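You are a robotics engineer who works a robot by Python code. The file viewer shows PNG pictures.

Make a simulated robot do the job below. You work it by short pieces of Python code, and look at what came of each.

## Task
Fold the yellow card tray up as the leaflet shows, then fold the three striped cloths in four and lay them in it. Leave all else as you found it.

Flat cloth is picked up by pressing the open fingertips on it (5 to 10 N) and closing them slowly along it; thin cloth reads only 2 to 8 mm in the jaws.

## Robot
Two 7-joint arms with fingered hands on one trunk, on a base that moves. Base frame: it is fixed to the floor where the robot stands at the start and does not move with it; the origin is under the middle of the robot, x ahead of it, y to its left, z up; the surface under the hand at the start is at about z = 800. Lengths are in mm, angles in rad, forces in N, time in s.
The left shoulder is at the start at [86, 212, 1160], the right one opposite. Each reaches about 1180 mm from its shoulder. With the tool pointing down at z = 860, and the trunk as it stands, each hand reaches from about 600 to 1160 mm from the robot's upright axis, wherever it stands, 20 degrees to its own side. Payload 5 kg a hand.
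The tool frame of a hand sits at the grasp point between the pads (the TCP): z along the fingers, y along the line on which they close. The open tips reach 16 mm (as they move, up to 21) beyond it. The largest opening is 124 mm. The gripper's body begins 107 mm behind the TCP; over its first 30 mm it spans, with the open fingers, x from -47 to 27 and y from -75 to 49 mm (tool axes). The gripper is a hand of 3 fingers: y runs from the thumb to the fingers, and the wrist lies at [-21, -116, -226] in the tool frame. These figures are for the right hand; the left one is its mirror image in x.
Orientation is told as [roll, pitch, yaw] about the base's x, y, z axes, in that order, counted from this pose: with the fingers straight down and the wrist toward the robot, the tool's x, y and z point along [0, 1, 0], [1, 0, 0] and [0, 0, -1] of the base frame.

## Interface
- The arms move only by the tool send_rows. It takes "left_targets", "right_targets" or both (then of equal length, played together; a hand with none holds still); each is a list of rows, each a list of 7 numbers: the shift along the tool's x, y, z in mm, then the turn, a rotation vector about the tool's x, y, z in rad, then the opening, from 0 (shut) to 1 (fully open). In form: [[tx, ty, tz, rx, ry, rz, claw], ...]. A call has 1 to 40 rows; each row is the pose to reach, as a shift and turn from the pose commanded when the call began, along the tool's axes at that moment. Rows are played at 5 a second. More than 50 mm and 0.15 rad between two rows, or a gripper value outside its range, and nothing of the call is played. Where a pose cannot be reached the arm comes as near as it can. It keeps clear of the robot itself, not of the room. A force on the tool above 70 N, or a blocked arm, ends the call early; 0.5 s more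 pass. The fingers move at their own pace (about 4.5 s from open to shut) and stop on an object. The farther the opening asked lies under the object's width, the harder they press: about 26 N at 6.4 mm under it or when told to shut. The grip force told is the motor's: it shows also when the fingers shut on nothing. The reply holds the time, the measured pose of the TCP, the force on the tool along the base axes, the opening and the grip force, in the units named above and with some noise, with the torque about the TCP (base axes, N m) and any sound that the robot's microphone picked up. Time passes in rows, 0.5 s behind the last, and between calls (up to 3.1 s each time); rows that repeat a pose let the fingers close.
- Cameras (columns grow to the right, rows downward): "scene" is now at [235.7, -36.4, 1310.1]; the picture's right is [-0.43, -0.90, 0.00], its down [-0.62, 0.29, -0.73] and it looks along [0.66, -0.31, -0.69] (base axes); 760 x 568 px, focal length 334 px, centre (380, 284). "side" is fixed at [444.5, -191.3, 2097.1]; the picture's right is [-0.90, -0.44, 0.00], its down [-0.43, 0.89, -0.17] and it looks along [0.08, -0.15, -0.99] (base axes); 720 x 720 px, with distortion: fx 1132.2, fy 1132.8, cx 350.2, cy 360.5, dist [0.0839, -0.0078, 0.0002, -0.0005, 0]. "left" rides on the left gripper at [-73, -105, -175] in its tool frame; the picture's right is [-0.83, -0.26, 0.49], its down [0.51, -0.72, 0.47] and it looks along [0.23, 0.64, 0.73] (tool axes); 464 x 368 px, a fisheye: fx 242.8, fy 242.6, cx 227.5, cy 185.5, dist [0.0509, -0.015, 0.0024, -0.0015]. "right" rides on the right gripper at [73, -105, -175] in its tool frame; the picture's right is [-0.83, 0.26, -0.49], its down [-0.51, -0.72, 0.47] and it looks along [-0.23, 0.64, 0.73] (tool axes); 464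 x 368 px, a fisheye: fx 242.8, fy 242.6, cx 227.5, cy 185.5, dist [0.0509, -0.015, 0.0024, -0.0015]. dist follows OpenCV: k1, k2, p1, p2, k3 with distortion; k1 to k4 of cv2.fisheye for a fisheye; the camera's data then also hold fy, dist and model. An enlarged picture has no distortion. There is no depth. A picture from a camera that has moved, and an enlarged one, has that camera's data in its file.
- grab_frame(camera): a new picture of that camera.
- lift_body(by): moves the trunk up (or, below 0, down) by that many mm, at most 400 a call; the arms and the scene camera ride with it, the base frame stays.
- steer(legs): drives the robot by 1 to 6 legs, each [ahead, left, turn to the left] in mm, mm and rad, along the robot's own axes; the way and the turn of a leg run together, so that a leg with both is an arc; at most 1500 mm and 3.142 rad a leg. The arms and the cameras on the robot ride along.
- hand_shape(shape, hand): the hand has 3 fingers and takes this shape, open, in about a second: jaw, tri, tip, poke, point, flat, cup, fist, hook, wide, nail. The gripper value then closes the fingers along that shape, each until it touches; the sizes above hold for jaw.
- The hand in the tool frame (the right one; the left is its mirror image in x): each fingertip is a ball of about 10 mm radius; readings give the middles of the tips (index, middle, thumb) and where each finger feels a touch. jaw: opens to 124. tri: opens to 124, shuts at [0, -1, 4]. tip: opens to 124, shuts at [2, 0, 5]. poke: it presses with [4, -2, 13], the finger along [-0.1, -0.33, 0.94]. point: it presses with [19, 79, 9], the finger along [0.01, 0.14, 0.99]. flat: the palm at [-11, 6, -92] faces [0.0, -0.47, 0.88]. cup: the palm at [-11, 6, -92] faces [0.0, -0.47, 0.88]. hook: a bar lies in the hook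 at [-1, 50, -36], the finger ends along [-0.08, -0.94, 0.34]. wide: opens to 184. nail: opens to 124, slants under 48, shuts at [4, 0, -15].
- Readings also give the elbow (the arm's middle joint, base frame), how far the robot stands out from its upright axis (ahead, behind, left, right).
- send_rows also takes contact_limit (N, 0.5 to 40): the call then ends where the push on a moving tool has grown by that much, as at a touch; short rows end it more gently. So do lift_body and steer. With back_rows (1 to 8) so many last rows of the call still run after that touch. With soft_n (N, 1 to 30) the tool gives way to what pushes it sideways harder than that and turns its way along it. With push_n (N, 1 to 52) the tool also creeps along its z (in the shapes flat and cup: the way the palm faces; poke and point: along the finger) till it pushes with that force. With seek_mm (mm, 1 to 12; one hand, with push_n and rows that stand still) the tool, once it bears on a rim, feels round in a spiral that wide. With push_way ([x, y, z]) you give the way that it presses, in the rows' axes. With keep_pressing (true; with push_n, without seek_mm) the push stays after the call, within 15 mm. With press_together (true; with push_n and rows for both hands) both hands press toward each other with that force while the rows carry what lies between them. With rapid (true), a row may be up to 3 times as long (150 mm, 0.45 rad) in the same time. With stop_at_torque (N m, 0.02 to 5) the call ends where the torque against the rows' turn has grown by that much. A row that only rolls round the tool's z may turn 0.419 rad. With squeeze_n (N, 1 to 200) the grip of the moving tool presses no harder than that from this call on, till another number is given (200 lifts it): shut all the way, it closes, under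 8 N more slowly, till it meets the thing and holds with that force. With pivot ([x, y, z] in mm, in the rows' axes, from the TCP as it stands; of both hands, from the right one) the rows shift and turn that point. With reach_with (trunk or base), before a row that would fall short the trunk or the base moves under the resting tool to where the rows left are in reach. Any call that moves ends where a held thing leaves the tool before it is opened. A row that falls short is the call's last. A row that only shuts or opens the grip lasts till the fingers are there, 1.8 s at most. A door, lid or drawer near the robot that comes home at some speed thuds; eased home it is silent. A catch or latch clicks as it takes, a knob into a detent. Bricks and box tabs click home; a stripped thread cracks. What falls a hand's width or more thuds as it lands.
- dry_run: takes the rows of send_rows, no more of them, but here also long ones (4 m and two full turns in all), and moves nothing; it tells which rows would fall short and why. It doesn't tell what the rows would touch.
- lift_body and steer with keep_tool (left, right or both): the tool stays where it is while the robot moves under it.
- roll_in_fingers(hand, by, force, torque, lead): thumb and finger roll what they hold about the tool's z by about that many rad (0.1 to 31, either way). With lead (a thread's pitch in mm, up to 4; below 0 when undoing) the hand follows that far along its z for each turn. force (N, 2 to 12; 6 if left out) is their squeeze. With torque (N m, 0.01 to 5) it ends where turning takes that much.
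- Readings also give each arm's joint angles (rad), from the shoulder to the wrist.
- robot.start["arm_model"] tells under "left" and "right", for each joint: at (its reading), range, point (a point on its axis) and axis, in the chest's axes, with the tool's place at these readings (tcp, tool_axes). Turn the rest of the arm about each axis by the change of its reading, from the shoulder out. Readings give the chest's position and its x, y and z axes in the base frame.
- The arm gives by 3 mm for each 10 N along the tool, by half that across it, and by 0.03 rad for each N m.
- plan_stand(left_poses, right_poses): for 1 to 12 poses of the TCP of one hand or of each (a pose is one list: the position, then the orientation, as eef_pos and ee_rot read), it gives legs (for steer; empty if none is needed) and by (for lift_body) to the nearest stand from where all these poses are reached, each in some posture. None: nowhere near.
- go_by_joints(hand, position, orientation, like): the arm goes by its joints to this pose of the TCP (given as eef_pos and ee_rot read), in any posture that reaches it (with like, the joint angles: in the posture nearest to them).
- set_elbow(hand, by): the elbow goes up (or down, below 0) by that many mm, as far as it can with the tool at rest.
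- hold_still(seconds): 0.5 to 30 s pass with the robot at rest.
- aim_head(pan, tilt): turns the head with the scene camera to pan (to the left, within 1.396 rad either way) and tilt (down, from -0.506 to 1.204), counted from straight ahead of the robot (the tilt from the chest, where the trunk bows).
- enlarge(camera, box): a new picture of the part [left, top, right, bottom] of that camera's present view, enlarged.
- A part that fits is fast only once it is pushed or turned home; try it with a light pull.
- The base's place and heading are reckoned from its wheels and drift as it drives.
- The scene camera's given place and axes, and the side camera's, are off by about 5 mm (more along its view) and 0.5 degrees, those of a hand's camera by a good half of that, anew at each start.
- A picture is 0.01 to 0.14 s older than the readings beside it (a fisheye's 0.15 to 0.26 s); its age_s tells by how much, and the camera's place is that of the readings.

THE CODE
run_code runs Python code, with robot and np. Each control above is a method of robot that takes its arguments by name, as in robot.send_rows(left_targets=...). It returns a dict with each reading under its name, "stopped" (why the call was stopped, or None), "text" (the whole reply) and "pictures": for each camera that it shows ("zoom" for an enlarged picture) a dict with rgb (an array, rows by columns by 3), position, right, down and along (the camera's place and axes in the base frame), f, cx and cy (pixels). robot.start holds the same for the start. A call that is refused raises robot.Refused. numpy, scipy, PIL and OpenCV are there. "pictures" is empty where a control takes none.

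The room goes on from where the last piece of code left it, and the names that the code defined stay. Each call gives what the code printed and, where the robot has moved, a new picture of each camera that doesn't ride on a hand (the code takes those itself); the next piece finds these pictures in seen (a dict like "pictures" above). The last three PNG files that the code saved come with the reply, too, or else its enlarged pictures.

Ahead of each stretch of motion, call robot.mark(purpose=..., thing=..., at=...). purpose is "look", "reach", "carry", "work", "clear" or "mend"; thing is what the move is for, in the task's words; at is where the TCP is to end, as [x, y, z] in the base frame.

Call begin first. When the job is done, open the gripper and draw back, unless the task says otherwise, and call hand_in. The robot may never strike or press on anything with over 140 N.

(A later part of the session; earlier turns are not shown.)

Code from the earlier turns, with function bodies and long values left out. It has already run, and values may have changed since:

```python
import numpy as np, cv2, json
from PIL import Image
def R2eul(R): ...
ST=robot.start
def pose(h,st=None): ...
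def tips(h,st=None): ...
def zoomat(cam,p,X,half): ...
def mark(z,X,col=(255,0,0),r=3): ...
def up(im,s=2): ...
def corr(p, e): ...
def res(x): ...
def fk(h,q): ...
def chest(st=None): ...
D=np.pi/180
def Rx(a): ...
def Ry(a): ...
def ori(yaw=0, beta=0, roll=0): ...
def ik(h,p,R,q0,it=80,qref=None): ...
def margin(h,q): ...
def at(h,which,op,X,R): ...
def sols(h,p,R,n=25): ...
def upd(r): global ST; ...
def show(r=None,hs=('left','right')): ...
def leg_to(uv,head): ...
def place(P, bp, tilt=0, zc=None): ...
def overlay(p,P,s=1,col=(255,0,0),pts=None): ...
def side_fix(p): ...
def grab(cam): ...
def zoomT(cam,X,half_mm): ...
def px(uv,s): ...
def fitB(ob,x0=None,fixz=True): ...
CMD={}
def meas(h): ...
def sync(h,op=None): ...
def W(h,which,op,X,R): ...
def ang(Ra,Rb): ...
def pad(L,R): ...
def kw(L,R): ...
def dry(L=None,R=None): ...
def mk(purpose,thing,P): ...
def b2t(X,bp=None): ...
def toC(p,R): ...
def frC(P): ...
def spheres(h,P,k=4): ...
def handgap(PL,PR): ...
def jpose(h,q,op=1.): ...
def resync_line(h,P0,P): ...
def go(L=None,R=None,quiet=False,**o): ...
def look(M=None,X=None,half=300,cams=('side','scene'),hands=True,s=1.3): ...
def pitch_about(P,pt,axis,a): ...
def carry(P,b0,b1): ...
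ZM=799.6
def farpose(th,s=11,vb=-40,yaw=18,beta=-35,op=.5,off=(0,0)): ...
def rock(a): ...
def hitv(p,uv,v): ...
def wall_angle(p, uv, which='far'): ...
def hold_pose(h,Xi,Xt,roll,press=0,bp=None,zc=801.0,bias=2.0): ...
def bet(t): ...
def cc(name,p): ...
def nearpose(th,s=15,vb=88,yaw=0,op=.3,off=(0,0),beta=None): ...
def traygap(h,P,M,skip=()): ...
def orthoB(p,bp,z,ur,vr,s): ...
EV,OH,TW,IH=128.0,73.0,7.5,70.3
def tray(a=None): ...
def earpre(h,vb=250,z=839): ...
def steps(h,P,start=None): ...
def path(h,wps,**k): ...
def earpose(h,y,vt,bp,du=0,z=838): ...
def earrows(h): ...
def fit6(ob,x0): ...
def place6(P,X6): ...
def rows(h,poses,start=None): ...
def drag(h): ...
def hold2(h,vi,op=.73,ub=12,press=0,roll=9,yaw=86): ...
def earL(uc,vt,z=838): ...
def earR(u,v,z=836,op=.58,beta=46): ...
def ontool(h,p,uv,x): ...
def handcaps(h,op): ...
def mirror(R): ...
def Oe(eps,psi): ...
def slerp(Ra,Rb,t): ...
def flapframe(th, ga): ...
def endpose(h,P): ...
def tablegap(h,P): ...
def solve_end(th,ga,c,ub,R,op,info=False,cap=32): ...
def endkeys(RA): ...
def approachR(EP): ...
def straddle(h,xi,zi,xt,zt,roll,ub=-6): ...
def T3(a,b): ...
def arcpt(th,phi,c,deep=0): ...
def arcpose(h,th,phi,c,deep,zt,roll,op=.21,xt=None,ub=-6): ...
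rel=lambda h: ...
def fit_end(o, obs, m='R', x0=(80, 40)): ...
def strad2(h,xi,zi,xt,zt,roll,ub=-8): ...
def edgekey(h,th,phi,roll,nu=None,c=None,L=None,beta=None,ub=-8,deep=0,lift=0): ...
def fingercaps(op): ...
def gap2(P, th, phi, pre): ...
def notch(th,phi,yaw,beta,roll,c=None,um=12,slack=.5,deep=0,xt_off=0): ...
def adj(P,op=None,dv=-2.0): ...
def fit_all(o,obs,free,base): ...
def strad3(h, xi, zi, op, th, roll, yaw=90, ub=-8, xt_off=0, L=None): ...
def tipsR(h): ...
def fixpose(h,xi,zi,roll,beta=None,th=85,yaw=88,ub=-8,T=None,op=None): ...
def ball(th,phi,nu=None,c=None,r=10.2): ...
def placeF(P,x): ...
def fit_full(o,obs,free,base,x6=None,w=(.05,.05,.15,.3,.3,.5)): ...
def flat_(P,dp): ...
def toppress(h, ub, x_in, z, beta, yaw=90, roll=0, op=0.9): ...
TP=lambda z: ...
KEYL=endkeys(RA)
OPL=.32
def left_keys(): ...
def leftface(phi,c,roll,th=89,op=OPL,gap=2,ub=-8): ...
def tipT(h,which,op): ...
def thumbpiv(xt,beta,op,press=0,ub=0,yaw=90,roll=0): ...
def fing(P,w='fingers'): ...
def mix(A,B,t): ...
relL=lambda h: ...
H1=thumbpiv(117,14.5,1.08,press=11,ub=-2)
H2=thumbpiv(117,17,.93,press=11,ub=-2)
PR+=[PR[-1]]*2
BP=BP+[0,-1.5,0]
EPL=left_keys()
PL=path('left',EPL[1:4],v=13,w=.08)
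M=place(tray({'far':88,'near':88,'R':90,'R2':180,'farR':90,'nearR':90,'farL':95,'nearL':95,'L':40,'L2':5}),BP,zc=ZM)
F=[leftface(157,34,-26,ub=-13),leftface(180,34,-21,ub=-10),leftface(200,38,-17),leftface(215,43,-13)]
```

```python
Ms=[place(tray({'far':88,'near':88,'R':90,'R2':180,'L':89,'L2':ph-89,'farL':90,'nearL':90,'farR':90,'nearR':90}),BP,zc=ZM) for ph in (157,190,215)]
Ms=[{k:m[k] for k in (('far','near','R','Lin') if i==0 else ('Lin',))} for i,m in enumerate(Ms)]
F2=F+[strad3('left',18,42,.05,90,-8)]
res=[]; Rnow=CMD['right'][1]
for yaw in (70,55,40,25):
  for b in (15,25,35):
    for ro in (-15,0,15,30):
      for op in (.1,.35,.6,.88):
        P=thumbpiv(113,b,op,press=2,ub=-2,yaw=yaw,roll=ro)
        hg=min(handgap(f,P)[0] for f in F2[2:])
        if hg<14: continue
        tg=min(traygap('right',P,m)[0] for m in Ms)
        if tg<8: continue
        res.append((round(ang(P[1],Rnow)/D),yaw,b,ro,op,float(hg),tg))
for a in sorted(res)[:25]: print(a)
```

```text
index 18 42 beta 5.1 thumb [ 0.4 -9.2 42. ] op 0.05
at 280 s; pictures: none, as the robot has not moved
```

```python
res=[]
for yaw in (55,40,25,10,-5):
  for b in (5,15,25,35):
    for ro in (0,12,24,36):
      for op in (.1,.45,.88):
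        P=thumbpiv(113,b,op,press=2,ub=-2,yaw=yaw,roll=ro)
        hg=min(handgap(f,P) for f in F2[2:])
        if hg[0]<8: continue
        tg=min(traygap('right',P,m) for m in Ms)
        if tg[0]<4: continue
        res.append((round(ang(P[1],Rnow)/D),yaw,b,ro,op,float(hg[0]),hg[1:],tg))
for a in sorted(res)[:25]: print(a)
```

```text
(62, 25, 25, 12, 0.1, 11.9, ('middle0', 'index0'), (4.5, 'thumb0', 'near'))
(64, 25, 15, 36, 0.88, 54.0, ('middle1', 'thumb2'), (5.2, 'index0', 'far'))
(65, 25, 5, 24, 0.88, 38.2, ('middle0', 'thumb0'), (5.8, 'index0', 'far'))
(68, 25, 5, 36, 0.88, 52.1, ('middle1', 'thumb2'), (4.7, 'palm', 'far'))
(75, 10, 25, 24, 0.88, 48.1, ('middle0', 'palm'), (5.8, 'index1', 'far'))
(76, 10, 15, 24, 0.88, 45.7, ('middle0', 'thumb1'), (7.0, 'index0', 'far'))
(77, 10, 15, 12, 0.1, 21.8, ('middle0', 'palm'), (5.6, 'middle0', 'far'))
(77, 10, 15, 12, 0.88, 28.4, ('middle0', 'thumb0'), (6.2, 'index0', 'far'))
(77, 10, 15, 36, 0.88, 55.3, ('middle1', 'thumb2'), (6.8, 'index0', 'far'))
(77, 10, 25, 12, 0.88, 29.9, ('middle0', 'palm'), (5.2, 'index1', 'far'))
(77, 10, 35, 12, 0.88, 29.0, ('middle0', 'palm'), (8.0, 'index2', 'far'))
(79, 10, 5, 12, 0.88, 23.3, ('middle0', 'thumb0'), (7.7, 'index0', 'far'))
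(79, 10, 5, 24, 0.88, 42.2, ('middle0', 'thumb1'), (8.3, 'index0', 'far'))
(80, 10, 15, 0, 0.88, 10.5, ('middle0', 'thumb0'), (4.7, 'index0', 'far'))
(80, 10, 25, 0, 0.88, 12.8, ('middle0', 'palm'), (4.3, 'index1', 'far'))
(82, 10, 35, 0, 0.88, 11.4, ('middle0', 'palm'), (7.7, 'index2', 'far'))
(88, -5, 35, 24, 0.88, 49.7, ('middle0', 'palm'), (5.1, 'wrist', 'near'))
(89, -5, 25, 24, 0.88, 50.0, ('middle0', 'thumb1'), (6.0, 'index1', 'far'))
(91, -5, 15, 24, 0.88, 45.9, ('middle0', 'thumb1'), (5.3, 'index0', 'far'))
(91, -5, 25, 12, 0.88, 34.6, ('middle0', 'thumb0'), (6.4, 'index1', 'far'))
(92, -5, 15, 12, 0.1, 24.6, ('middle0', 'palm'), (7.6, 'thumb0', 'near'))
(92, -5, 15, 12, 0.88, 27.7, ('middle0', 'thumb0'), (6.5, 'index0', 'far'))
(92, -5, 35, 12, 0.88, 31.5, ('middle0', 'palm'), (10.0, 'index2', 'far'))
(93, -5, 5, 24, 0.88, 43.9, ('middle0', 'thumb1'), (4.6, 'index0', 'far'))
(94, -5, 5, 12, 0.88, 21.5, ('palm', 'cam'), (7.2, 'index0', 'far'))
at 280 s; pictures: none, as the robot has not moved
```

```python
_hc0=handcaps if '_hc0' not in globals() else _hc0
def handcaps(h,op):
    C=[c for c in _hc0(h,op) if c[0]!='wrist']; m=np.array([1 if h=='right' else -1,1,1.])
    return C+[('wrist',np.array([-19,-72,-170.])*m,np.array([-21,-100,-205.])*m,38),('wrist2',np.array([-21,-116,-226.])*m,np.array([-21,-120,-232.])*m,56)]
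Wr=[thumbpiv(112,24,.9,press=11,ub=-2),thumbpiv(114,33,.84,press=10.5,ub=-2),thumbpiv(115,37,.6,press=10,ub=-2),thumbpiv(116,37,.3,press=9,ub=-2),thumbpiv(117,36,.04,press=8,ub=-2)]
P=thumbpiv(113,36,.04,press=0,ub=-2)
print([traygap('right',P,place(tray({'far':88,'near':88,'R':90,'R2':180,'L':89,'L2':ph-89,'farL':90,'nearL':90,'farR':90,'nearR':90}),BP,zc=ZM),skip=('floor',)) for ph in (157,170,180,190)],[float(handgap(f,P)[0]) for f in F])
PR=path('right',Wr,v=10,w=.07,do=.044); print(len(PR)); r=dry(R=PR)
if 'every row is in reach' in r['text']:
    mk('clear','left ears of the tray',PR); r=go(R=PR+[PR[-1]])
    print(relL('left')); print(relL('right'),ST['right_fingertips'])
    o=look({k:M[k] for k in ('L','Lin','far','near')},X=[BP[0],BP[1]+70,850],half=220)
```

```text
[(5.0, 'wrist', 'Rtop'), (-4.0, 'middle0', 'Lin'), (-5.0, 'middle1', 'Lin'), (-4.3, 'middle1', 'Lin')] [41.2, 29.1, 8.1, -6.2, -10.6]
24
dry: every row is in reach
right fingertips at the last pose, as now bent (base frame): [[528.0, -77.0, 842.0], [549.0, -85.0, 847.0], [494.0, -170.0, 775.0]]
t 285.9 stopped None
  left T [-25.6 422.7 837.8] rpy [ 45.5 -31.2 -92.9] F [-0.1 -0.  -0.6] w 41.5 g 0.1 elb [-517.  883.  902.]
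  right T [ 38.7 171.9 815.2] rpy [  0.5 -36.4  87.9] F [-1.2 -0.6  2.4] w 4.9 g 0.0 elb [-353. -229.  899.]
   > right joints allow a turn about the tool's z of: [0.873, -2.094]
[[ -77.1 -112.6   45.6]
 [ -60.2 -120.8   59.7]
 [ -72.  -167.    20.5]]
[[-10.   98.3  17.8]
 [ 12.6  99.   19.5]
 [ -3.7 109.5  13.7]] [[7.5, 8.5, 3.6], [-15.0, 9.1, 1.7], [1.2, -2.9, 0.2]]
at 286 s; pictures: scene, side, a.png, b.png, c.png
```

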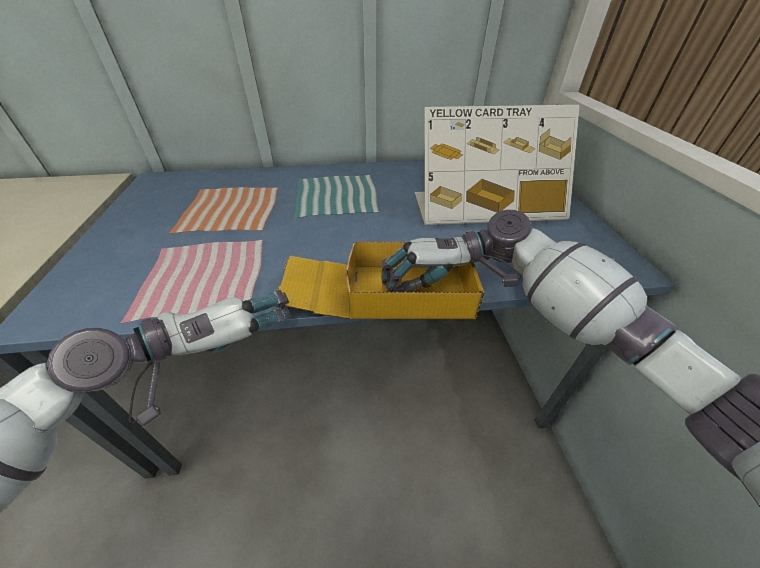

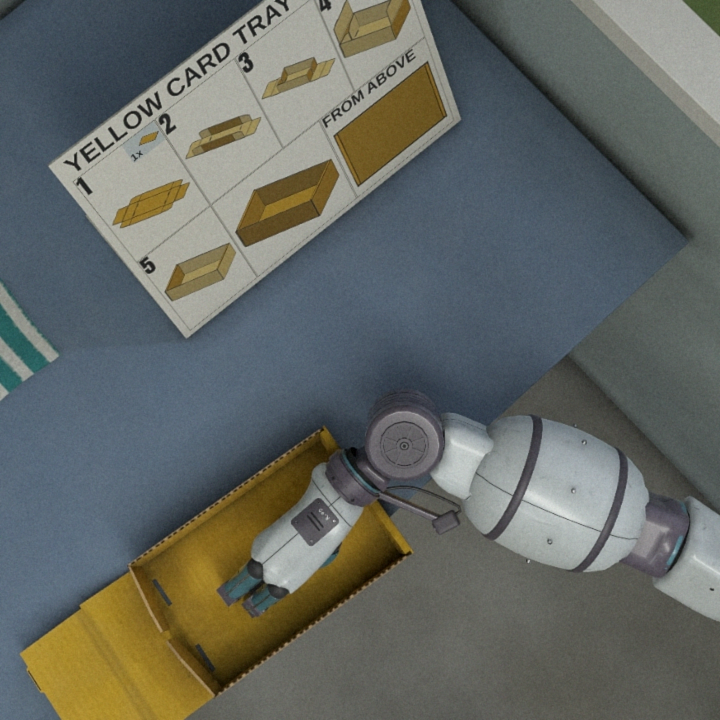

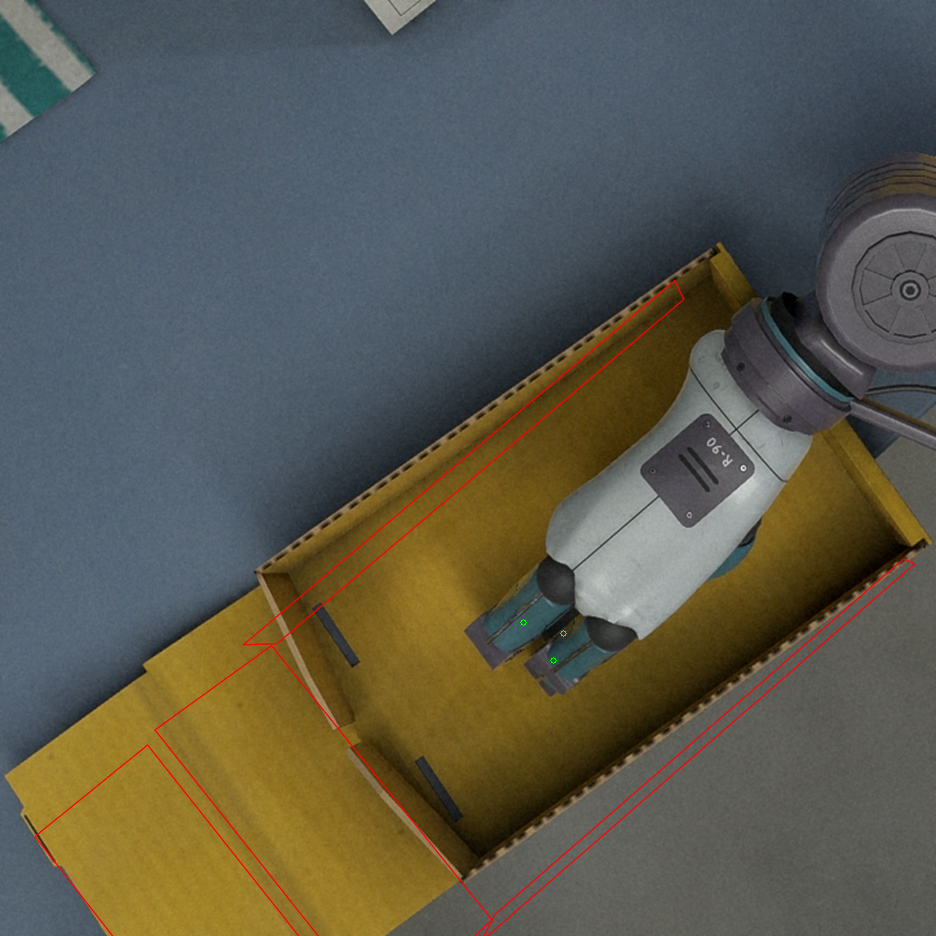

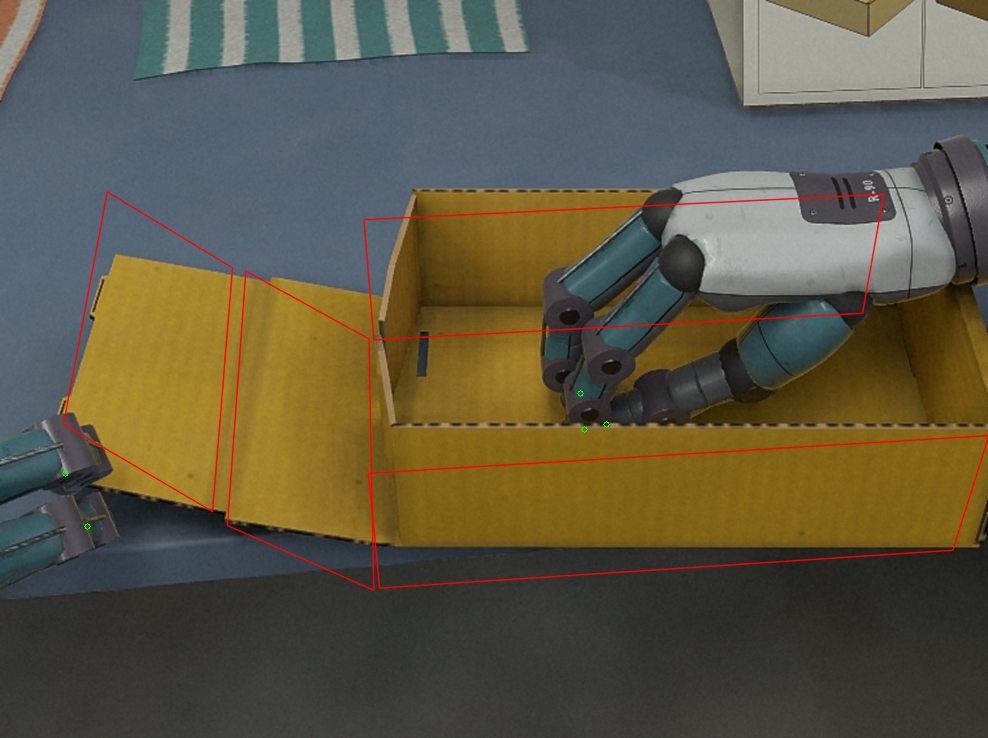

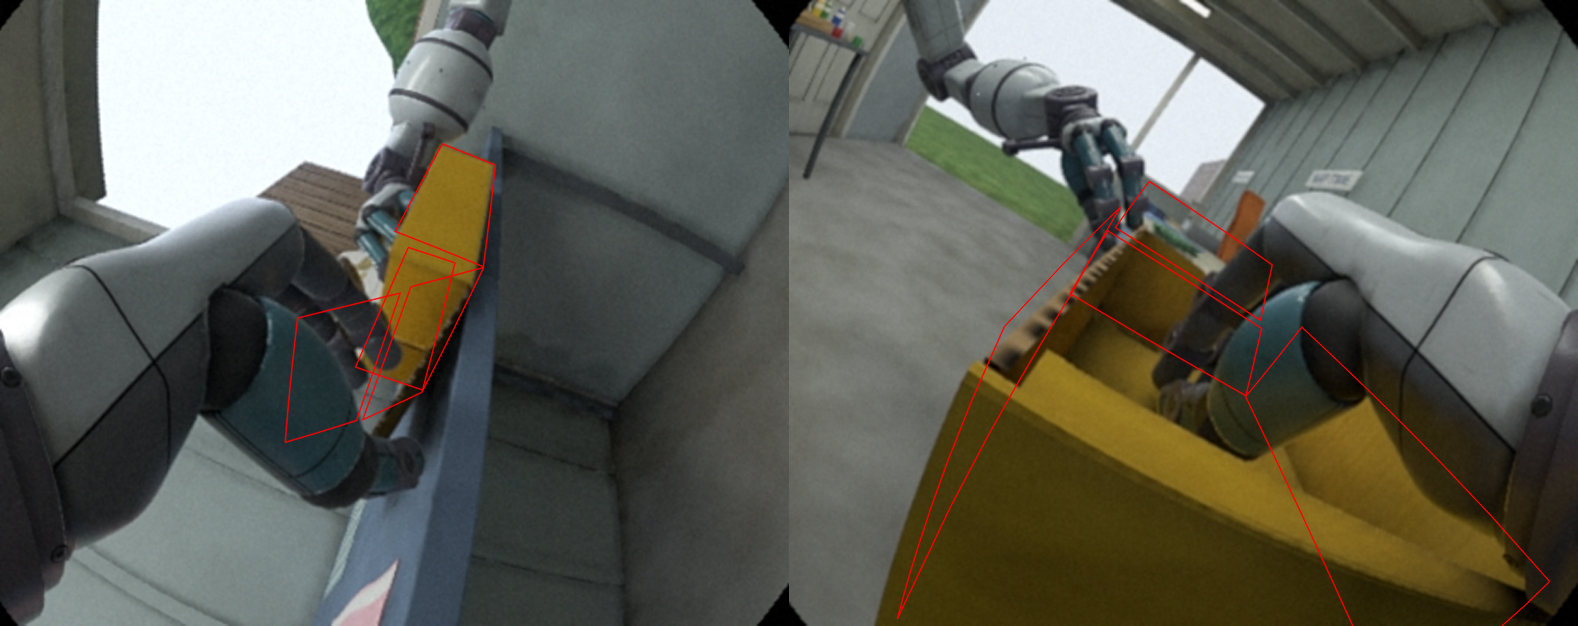

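```python
import inspect
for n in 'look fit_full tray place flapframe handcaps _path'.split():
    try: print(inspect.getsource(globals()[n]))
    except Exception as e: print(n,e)
print(BP,EV,IH)
BP0=BP
BPg=(56,133,-5*D)
M=place(tray(dict(A=88,B=88)),BPg,zc=ZM) if False else None
```

```text
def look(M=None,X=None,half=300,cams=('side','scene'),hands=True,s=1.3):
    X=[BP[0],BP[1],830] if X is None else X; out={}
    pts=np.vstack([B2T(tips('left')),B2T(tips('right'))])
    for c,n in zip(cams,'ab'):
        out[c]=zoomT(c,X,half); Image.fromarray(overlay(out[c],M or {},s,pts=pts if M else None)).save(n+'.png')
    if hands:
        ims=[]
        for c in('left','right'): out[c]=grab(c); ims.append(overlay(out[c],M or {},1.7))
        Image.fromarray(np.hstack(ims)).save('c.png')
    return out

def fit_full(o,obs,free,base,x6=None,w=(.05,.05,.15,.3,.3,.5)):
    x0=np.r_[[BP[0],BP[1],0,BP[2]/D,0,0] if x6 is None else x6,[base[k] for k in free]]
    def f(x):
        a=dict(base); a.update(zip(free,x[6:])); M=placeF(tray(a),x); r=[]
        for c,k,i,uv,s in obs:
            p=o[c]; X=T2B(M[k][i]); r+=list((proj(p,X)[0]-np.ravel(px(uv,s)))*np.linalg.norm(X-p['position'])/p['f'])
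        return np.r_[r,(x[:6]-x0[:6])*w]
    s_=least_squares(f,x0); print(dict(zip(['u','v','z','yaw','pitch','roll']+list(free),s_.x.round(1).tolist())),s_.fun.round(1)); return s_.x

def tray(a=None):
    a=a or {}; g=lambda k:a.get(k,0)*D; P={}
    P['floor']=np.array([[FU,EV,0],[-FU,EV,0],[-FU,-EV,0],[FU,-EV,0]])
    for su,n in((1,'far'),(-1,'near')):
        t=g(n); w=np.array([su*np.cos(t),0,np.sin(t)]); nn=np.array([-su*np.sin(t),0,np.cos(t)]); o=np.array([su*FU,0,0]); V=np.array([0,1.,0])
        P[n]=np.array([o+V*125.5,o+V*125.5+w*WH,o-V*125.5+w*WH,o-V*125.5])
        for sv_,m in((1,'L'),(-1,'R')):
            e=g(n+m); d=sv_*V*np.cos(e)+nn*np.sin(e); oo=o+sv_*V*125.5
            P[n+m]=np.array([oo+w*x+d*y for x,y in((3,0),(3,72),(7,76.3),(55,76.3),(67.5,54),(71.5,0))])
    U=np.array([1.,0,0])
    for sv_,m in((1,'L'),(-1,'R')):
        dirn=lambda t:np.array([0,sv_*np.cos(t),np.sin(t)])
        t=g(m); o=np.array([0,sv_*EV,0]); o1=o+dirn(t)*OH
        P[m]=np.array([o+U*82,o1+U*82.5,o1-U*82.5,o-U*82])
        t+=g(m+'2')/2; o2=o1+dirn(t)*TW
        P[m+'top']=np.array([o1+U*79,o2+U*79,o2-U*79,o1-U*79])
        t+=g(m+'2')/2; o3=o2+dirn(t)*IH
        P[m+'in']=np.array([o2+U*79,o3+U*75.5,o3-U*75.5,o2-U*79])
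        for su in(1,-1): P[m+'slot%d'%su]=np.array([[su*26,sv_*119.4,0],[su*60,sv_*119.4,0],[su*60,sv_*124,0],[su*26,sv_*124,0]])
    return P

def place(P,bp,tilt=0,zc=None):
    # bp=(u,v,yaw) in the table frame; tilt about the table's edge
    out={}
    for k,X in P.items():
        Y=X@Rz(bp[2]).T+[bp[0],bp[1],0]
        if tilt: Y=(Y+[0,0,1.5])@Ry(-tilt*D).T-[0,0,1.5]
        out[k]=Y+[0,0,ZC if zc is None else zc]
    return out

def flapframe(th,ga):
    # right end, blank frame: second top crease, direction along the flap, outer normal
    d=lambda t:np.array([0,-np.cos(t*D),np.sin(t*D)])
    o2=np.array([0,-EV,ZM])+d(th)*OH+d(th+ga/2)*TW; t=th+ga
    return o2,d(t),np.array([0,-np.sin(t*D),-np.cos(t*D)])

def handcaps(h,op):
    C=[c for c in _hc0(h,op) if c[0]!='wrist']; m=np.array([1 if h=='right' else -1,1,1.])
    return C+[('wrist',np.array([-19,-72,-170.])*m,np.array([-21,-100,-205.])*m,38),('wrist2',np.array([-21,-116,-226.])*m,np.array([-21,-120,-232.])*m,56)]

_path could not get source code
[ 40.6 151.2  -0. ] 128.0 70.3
at 286 s; pictures: none, as the robot has not moved
```

```python
np.set_printoptions(precision=2,suppress=True)
base=dict(far=88,near=88,farL=80,nearL=80,farR=90,nearR=90,R=90,R2=180,L=16,L2=10)
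BP=np.array([56,133,-5*D])
M=placeF(tray(base),[56,133,0,-5,0,0])
o=look(M,X=[56,190,830],half=260)
Image.fromarray(overlay(o['side'],{},1.3)).save('a.png')
show()
```

```text
t 285.9 stopped None
  left T [-25.56 422.72 837.8 ] rpy [ 45.49 -31.23 -92.89] F [-0.09 -0.04 -0.6 ] w 41.5 g 0.1 elb [-517.  883.  902.]
  right T [ 38.73 171.91 815.2 ] rpy [  0.52 -36.38  87.93] F [-1.25 -0.64  2.4 ] w 4.9 g 0.0 elb [-353. -229.  899.]
   > right joints allow a turn about the tool's z of: [0.873, -2.094]
at 286 s; pictures: b.png, c.png, a.png
```

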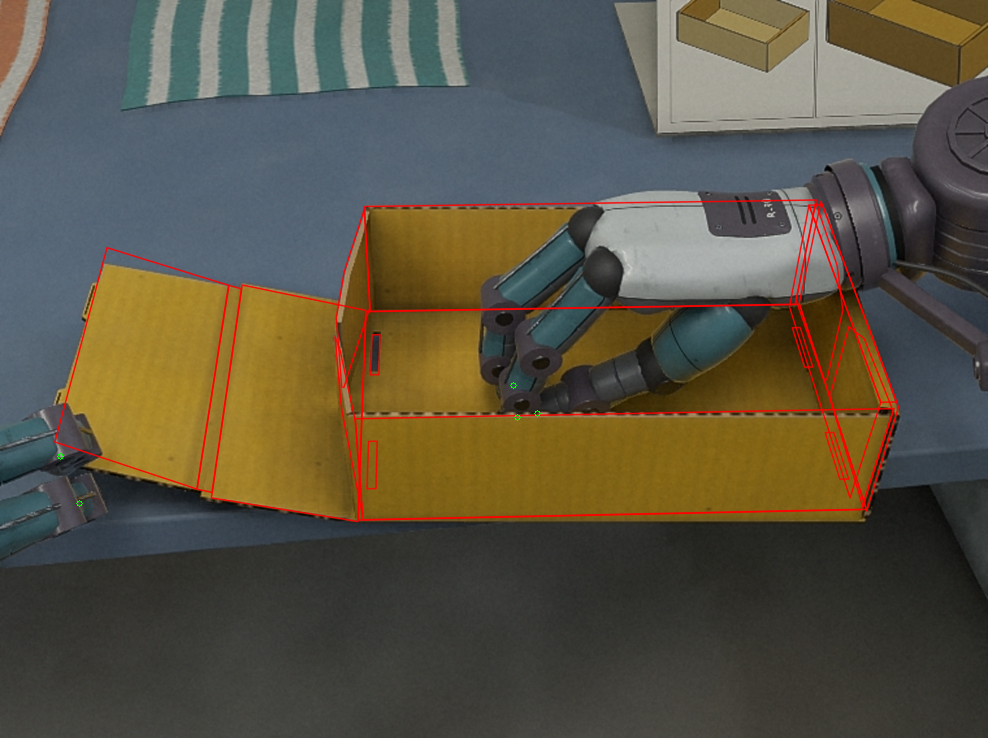

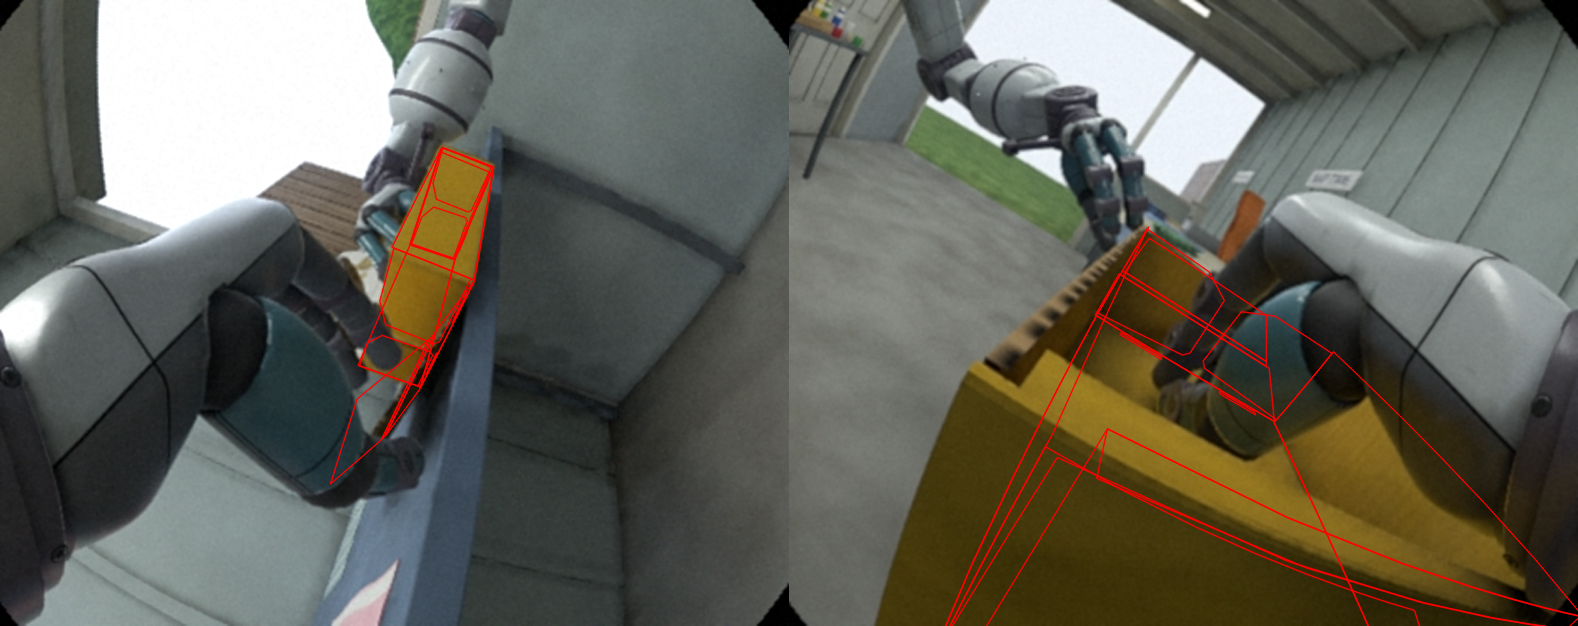

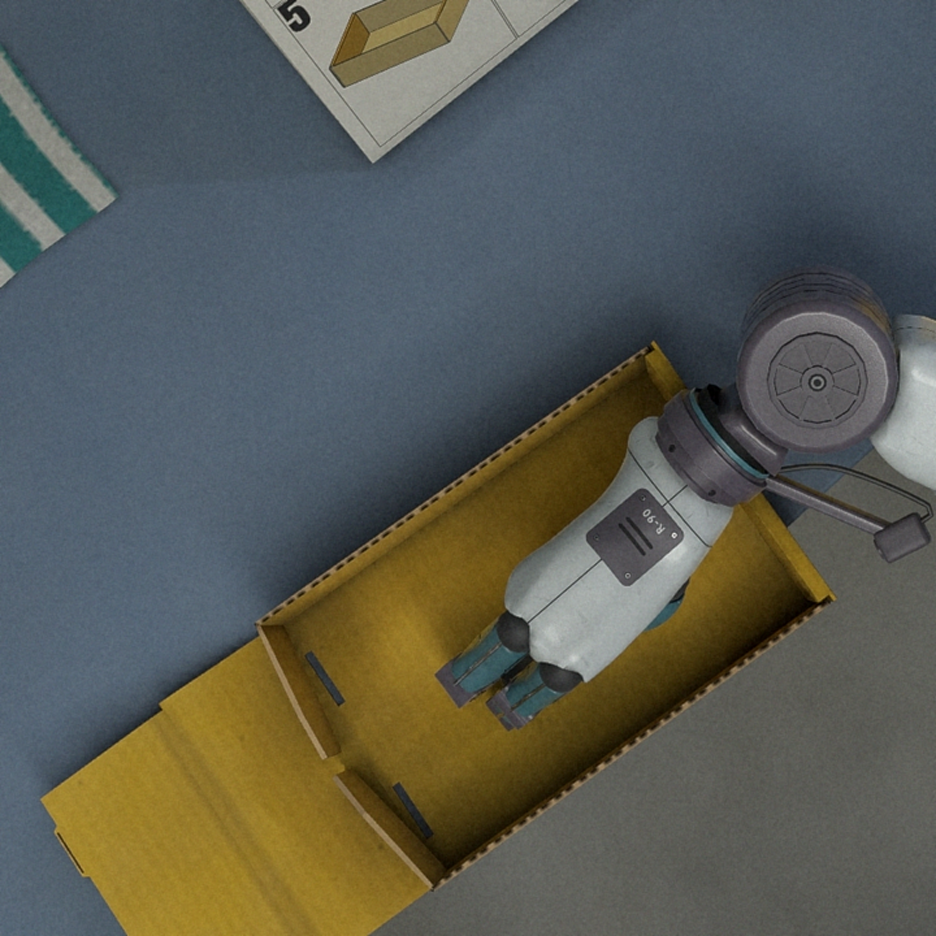

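```python
o=look(None,X=[40,230,830],half=300,hands=False)
```

```text
at 286 s; pictures: a.png, b.png
```

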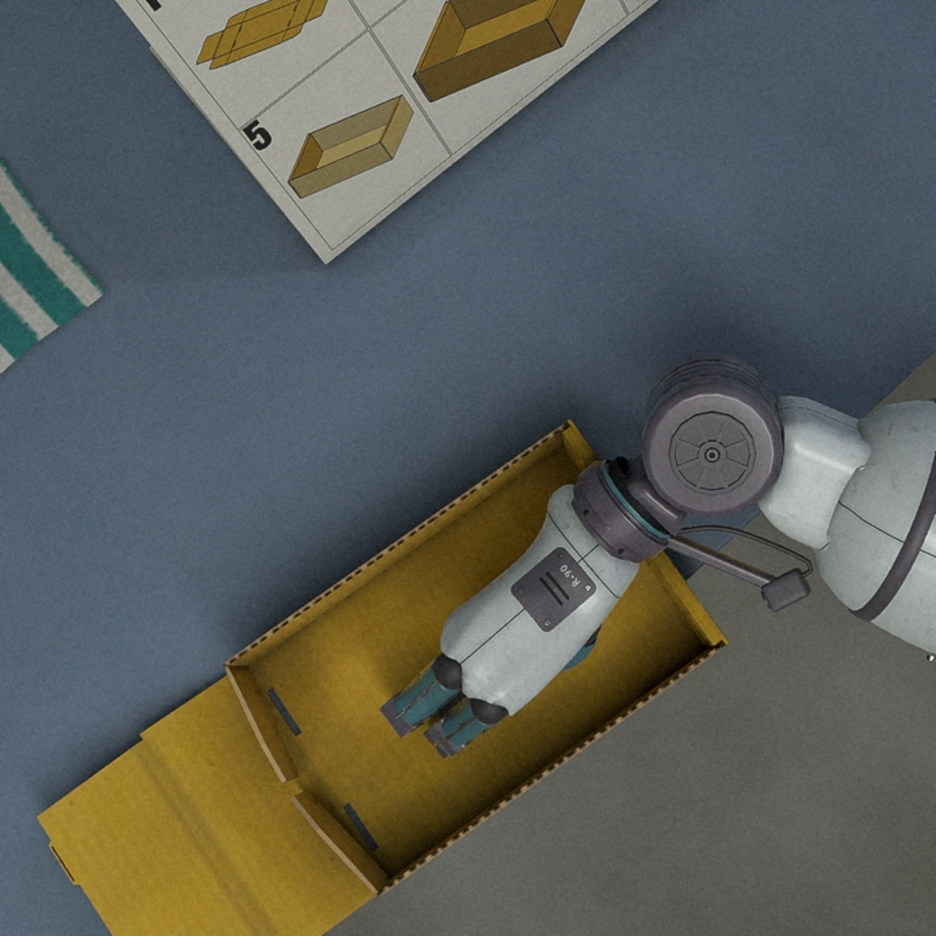

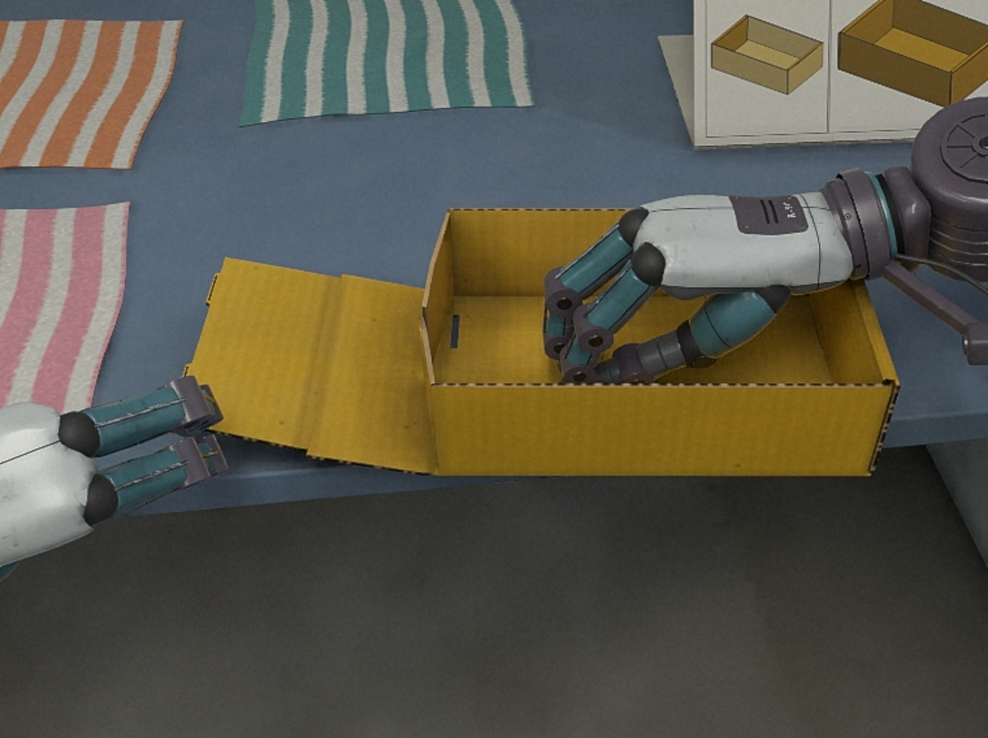

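```python
s=1.3
obs=[('side','far',1,(226,665),s),('side','far',2,(567,424),s),('side','near',1,(382,891),s),('side','near',2,(722,645),s),
('side','L',1,(141,737),s),('side','Lin',1,(38,818),s),('side','farL',4,(290,778),s),('side','nearL',4,(295,799),s),
('scene','far',1,(449,210),s),('scene','near',1,(432,384),s),('scene','near',2,(893,383),s),('scene','near',0,(438,474),s),('scene','near',3,(869,475),s),
('scene','L',1,(342,275),s),('scene','L',2,(307,454),s),('scene','Lin',1,(225,258),s)]
x=fit_full(o,obs,['far','near','L','L2','farL','nearL'],base)
```

```text
{'u': 51.7, 'v': 134.0, 'z': 2.7, 'yaw': -6.7, 'pitch': -1.5, 'roll': 0.1, 'far': 93.8, 'near': 95.5, 'L': 12.4, 'L2': 1.2, 'farL': 84.6, 'nearL': 81.4} [  3.1   6.8   4.5   5.8  -5.4  -2.5  -2.3  -5.    0.6  -1.7  -0.2   0.9  -8.6 -14.8  11.9  12.2  -1.    0.6   0.6  -3.1  -1.7  -1.7   0.7  -0.1
  -2.2   0.1   0.7  -1.6   1.5   2.4  -0.4  -0.1  -0.2   0.    0.4  -0.5  -0.5   0.1]
at 286 s; pictures: none, as the robot has not moved
```

```python
obs=[(a,b,3 if b in('farL','nearL') else c,d,e) for a,b,c,d,e in obs]
x=fit_full(o,obs,['far','near','L','L2','farL','nearL'],base)
a=dict(base); a.update(zip(['far','near','L','L2','farL','nearL'],x[6:]))
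M=placeF(tray(a),x)
for c,n in zip(('side','scene'),'ab'): Image.fromarray(overlay(o[c],M,1.3)).save(n+'.png')
```

```text
{'u': 50.8, 'v': 134.2, 'z': 1.2, 'yaw': -6.5, 'pitch': 0.6, 'roll': 0.3, 'far': 89.2, 'near': 90.2, 'L': 14.0, 'L2': 0.9, 'farL': 84.3, 'nearL': 80.7} [-0.5  0.7 -0.1 -0.  -2.2  2.4  0.9 -1.2  1.6 -1.2  0.5  0.8  0.1  0.1 -0.3 -0.3 -0.6 -0.6  0.5 -0.8  0.   0.9  0.5 -0.4 -1.8 -0.1  0.9  0.4  1.4
  0.2  0.1 -0.1 -0.3  0.1  0.2 -0.5  0.2  0.2]
at 286 s; pictures: a.png, b.png
```

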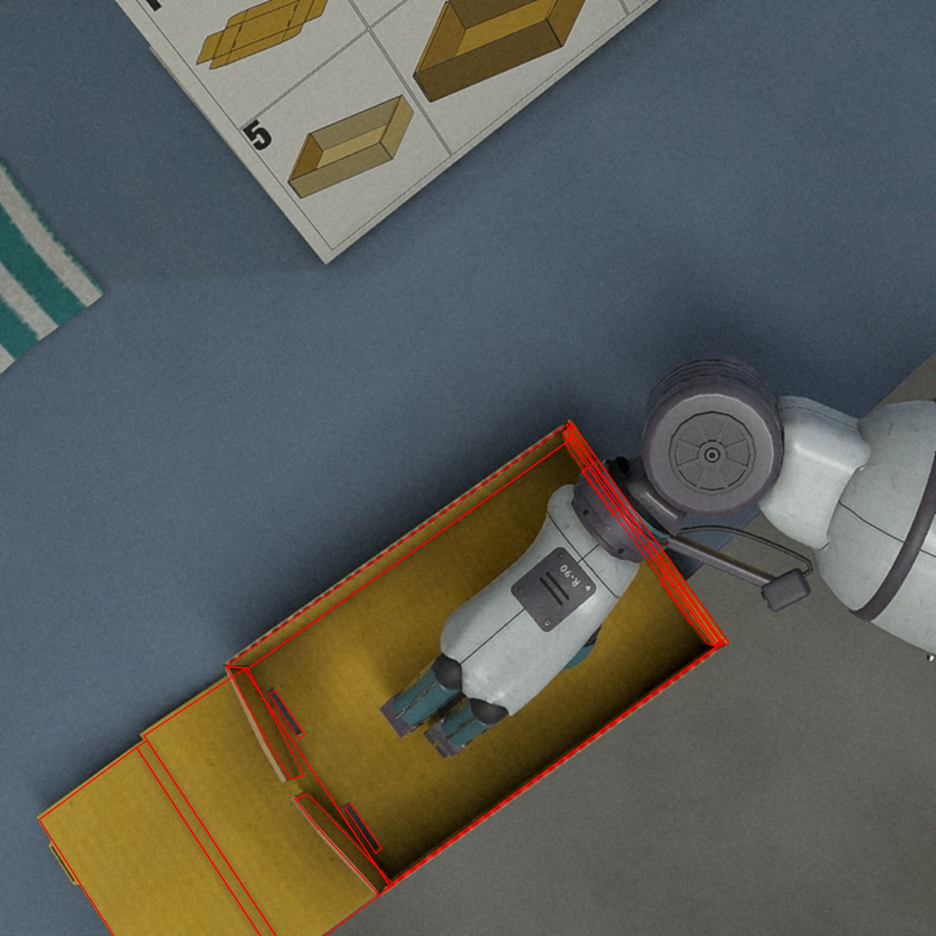

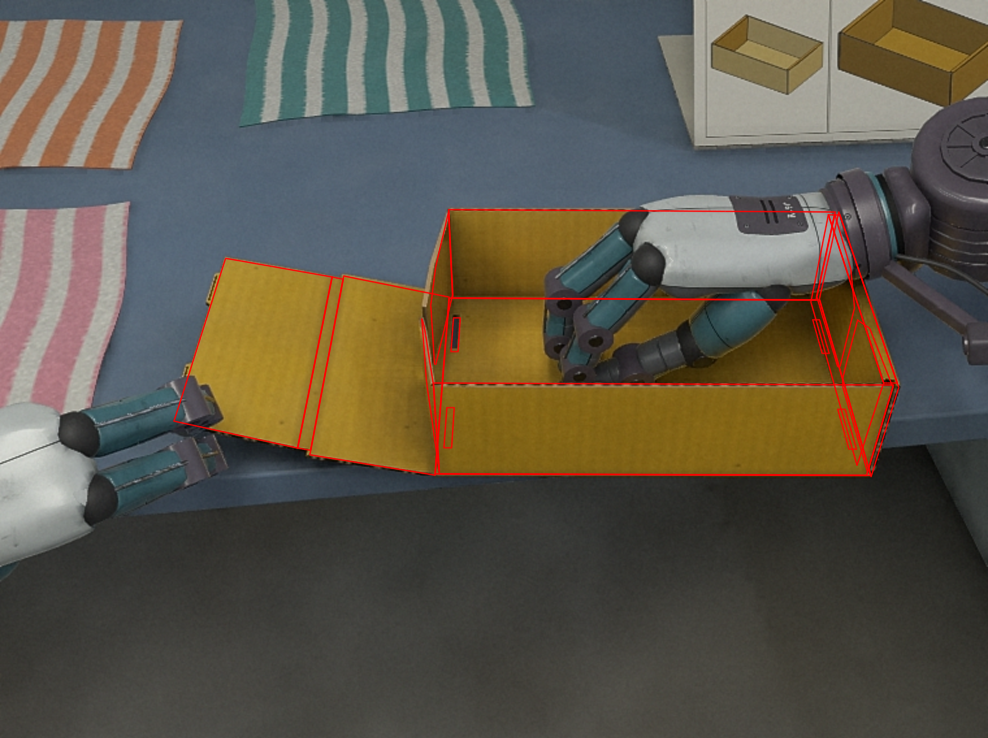

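```python
BP=np.array([50.8,134.2,-6.5*D]); base=dict(a); M=place(tray(base),BP,zc=ZM)
print('right tips',relL('right'),'left tips',relL('left'))
print('model right', [fing(CMD['right'],w) for w in('index','middle','thumb')], CMD['right'][2])
print('tool tips',np.array(ST['right_fingertips']), [tipT('right',w,CMD['right'][2]) for w in('index','middle','thumb')])
for th,ga,c,ub,R in KEYL[:9]:
    P=endpose('left',solve_end(th,ga,c,ub,R,OPL,info=True)); print('    ',P[0],(R2eul(P[1])/D),tablegap('left',P))
for args in[(117,14.5,1.08),(117,17,.93),(117,19,.89),(117,20,.85)]:
    P=thumbpiv(*args,press=11); print(args,P[0],fing(P,'index'),fing(P,'middle'),fing(P,'thumb'),traygap('right',P,M,skip=('floor','farL','nearL')))
for op in(0,.1,.3,.5,.7,.85,.93,1,1.08): print(op,tipT('right','thumb',op),tipT('right','index',op))
```

```text
right tips [[-24.5  83.6  17.8]
 [ -2.   82.3  19.5]
 [-17.3  94.2  13.7]] left tips [[-109.  -121.    45.6]
 [ -92.8 -130.6   59.7]
 [-108.5 -175.7   20.5]]
model right [array([-25.4,  80.7,  17.6]), array([-1.3, 78.6, 17.7]), array([-15. , 101.5,   3.4])] 0.03999999999999994
tool tips [[  7.5   8.5   3.6]
 [-15.    9.1   1.7]
 [  1.2  -2.9   0.2]] [array([ 8.7 , 12.44,  4.34]), array([-15.5 ,  12.48,   4.34]), array([  0.  , -13.44,   3.14])]
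  0   0 off 32 middle1 u -79 c 32 g -9 | tips c 36 44 u -81 -66 | thumb u -76 gap 48 r 174 z 740
     [  3.31 416.96 755.42] [ 52.  -25.  -96.5] (-11.0, 'middle1')
 10   6 off 32 middle1 u -79 c 39 g -10 | tips c 33 45 u -81 -66 | thumb u -76 gap 52 r 171 z 767
     [  3.87 421.94 781.77] [ 52.  -25.  -96.5] (-10.0, 'thumb3')
 20  14 off 32 middle1 u -77 c 48 g -9 | tips c 29 45 u -80 -64 | thumb u -75 gap 55 r 163 z 793
     [  4.91 419.78 809.04] [ 49.38 -27.49 -97.02] (-10.0, 'thumb3')
 31  23 off 32 middle1 u -80 c 66 g -7 | tips c 27 44 u -77 -59 | thumb u -70 gap 56 r 153 z 820
     [  8.13 410.01 838.12] [ 45.39 -31.27 -97.59] (11.4, 'thumb3')
 42  32 off 24 middle1 u -63 c 70 g -0 | tips c 29 43 u -67 -49 | thumb u -60 gap 47 r 135 z 846
     [ 15.45 383.92 866.79] [ 40.32 -35.92 -97.86] (38.0, 'thumb3')
 55  42 off 16 index2 u -54 c 32 g -0 | tips c 32 42 u -54 -34 | thumb u -47 gap 32 r 111 z 866
     [ 25.19 345.2  887.8 ] [ 35.45 -40.14 -97.67] (57.2, 'thumb3')
 68  51 off 16 index2 u -39 c 36 g -0 | tips c 36 40 u -39 -19 | thumb u -32 gap 22 r 94 z 874
     [ 36.37 311.28 897.5 ] [ 31.57 -43.29 -97.19] (65.6, 'thumb3')
 80  60 off 16 index2 u -25 c 38 g -0 | tips c 38 38 u -25 -4 | thumb u -17 gap 9 r 78 z 872
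     [ 47.6  278.01 896.51] [ 29.12 -45.17 -96.74] (63.9, 'thumb3')
 90  68 off 16 index2 u -13 c 39 g -0 | tips c 39 35 u -13 9 | thumb u -6 gap -3 r 64 z 864
     [ 56.73 252.48 888.17] [ 28.  -46.  -96.5] (55.3, 'thumb3')
(117, 14.5, 1.08) [ 60.45 218.91 820.56] [ -8.7 -31.5  37.6] [ 15.5 -32.6  37.8] [ -0.  117.    0.4] (18.1, 'middle2', 'L')
(117, 17, 0.93) [ 59.27 208.54 822.9 ] [ -8.7 -11.9  38.6] [ 15.5 -12.8  38.8] [ -0.  117.    0.4] (23.7, 'index2', 'L')
(117, 19, 0.89) [ 58.91 205.37 824.45] [-8.7 -5.9 41.5] [15.5 -6.8 41.7] [ -0.  117.    0.4] (28.0, 'index2', 'L')
(117, 20, 0.85) [ 58.6  202.62 824.78] [-8.7 -0.6 41.9] [15.5 -1.4 42.2] [  0.  117.    0.4] (29.7, 'index2', 'L')
0 [  0. -11.   3.] [ 8.7 10.   4.2]
0.1 [  0.   -17.1    3.34] [ 8.7  16.1   4.54]
0.3 [  0.   -29.3    3.89] [ 8.7  28.3   5.09]
0.5 [  0.  -41.5   4.1] [ 8.7 40.5  5.3]
0.7 [  0.   -53.7    3.89] [ 8.7  52.7   5.09]
0.85 [  0.   -62.85   3.5 ] [ 8.7  61.85  4.7 ]
0.93 [  0.   -67.73   3.24] [ 8.7  66.73  4.44]
1 [  0. -72.   3.] [ 8.7 71.   4.2]
1.08 [  0.   -77.04   1.31] [ 8.7  76.04  2.51]
at 286 s; pictures: none, as the robot has not moved
```

```python
BPn=BP.copy(); BP=np.array([40.6,151.2,-1.7*D])
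for P,Q in zip(EPL,left_keys()): print(P[0],Q[0],R2eul(P[1])/D,P[2])
BP=BPn
for c in handcaps('left',.32): print(c)
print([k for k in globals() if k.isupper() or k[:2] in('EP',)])
print(ST['left_joints'] if 'left_joints' in ST else ST.keys())
print([ (j['range']) for j in robot.start['arm_model']['left']['joints']] if 'joints' in robot.start['arm_model']['left'] else robot.start['arm_model']['left'].keys())
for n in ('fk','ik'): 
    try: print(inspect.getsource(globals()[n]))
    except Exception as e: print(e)
```

```text
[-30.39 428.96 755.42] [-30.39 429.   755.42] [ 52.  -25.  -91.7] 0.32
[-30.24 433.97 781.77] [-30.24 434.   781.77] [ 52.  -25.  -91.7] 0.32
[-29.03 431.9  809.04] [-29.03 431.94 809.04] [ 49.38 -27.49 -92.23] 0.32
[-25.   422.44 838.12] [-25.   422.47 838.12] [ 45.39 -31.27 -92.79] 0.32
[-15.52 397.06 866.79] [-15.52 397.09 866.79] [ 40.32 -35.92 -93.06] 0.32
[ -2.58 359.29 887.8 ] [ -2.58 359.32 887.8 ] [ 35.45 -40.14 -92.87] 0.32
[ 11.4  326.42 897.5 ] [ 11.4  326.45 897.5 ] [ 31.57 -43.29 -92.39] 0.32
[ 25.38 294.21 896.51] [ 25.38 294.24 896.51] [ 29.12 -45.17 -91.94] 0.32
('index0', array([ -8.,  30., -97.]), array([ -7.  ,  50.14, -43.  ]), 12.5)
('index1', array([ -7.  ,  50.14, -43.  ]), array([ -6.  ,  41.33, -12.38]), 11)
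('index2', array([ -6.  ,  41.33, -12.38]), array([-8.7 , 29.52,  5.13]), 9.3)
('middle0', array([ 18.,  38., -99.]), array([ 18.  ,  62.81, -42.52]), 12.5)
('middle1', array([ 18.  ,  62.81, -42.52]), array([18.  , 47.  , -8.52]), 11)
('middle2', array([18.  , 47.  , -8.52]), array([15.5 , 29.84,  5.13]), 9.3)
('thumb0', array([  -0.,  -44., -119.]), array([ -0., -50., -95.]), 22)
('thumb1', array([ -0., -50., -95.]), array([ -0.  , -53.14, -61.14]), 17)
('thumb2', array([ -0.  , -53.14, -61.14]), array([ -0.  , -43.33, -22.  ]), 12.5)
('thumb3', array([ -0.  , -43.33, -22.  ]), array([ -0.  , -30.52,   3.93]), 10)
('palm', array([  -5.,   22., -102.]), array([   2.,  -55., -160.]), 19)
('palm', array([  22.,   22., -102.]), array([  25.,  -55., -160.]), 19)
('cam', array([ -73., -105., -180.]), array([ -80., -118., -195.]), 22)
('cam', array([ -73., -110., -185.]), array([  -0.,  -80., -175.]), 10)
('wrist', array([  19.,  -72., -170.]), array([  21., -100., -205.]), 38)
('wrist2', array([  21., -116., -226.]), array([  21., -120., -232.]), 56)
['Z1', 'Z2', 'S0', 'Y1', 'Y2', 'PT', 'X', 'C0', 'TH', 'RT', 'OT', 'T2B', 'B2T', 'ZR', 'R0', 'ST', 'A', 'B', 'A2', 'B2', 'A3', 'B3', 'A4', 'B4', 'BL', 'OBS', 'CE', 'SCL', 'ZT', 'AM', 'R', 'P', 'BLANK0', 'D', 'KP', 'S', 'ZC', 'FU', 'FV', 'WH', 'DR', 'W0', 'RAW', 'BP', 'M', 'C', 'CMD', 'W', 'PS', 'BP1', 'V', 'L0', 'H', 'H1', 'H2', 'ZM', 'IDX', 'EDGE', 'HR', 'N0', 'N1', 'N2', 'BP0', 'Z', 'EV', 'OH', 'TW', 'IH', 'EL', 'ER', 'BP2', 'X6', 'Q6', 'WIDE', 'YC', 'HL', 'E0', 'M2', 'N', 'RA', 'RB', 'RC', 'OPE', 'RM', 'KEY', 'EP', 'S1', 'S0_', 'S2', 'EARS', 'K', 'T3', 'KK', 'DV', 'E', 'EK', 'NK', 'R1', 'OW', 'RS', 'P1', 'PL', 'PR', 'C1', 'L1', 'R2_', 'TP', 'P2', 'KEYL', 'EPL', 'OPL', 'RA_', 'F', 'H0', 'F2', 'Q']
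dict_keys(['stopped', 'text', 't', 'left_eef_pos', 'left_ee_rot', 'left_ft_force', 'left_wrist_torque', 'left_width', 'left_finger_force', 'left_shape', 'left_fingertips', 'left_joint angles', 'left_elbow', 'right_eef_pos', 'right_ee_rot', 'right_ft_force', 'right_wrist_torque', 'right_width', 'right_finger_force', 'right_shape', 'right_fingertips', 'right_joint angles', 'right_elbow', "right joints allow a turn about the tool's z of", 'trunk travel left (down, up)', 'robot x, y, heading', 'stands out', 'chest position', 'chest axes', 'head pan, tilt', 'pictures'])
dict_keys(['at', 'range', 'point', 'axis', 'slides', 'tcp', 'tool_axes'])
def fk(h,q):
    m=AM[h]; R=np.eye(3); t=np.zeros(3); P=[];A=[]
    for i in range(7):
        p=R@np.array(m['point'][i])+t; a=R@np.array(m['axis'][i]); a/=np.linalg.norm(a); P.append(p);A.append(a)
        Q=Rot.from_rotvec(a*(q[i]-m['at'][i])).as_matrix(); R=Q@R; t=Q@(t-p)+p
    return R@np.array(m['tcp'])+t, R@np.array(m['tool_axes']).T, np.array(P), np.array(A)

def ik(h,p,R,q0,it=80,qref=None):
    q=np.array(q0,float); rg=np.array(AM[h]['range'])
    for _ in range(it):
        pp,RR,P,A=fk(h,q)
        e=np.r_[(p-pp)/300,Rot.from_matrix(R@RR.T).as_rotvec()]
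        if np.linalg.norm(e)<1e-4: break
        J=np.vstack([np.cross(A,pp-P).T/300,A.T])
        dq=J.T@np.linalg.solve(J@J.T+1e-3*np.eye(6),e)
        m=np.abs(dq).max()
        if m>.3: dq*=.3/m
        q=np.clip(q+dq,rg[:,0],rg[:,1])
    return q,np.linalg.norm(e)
at 286 s; pictures: none, as the robot has not moved
```

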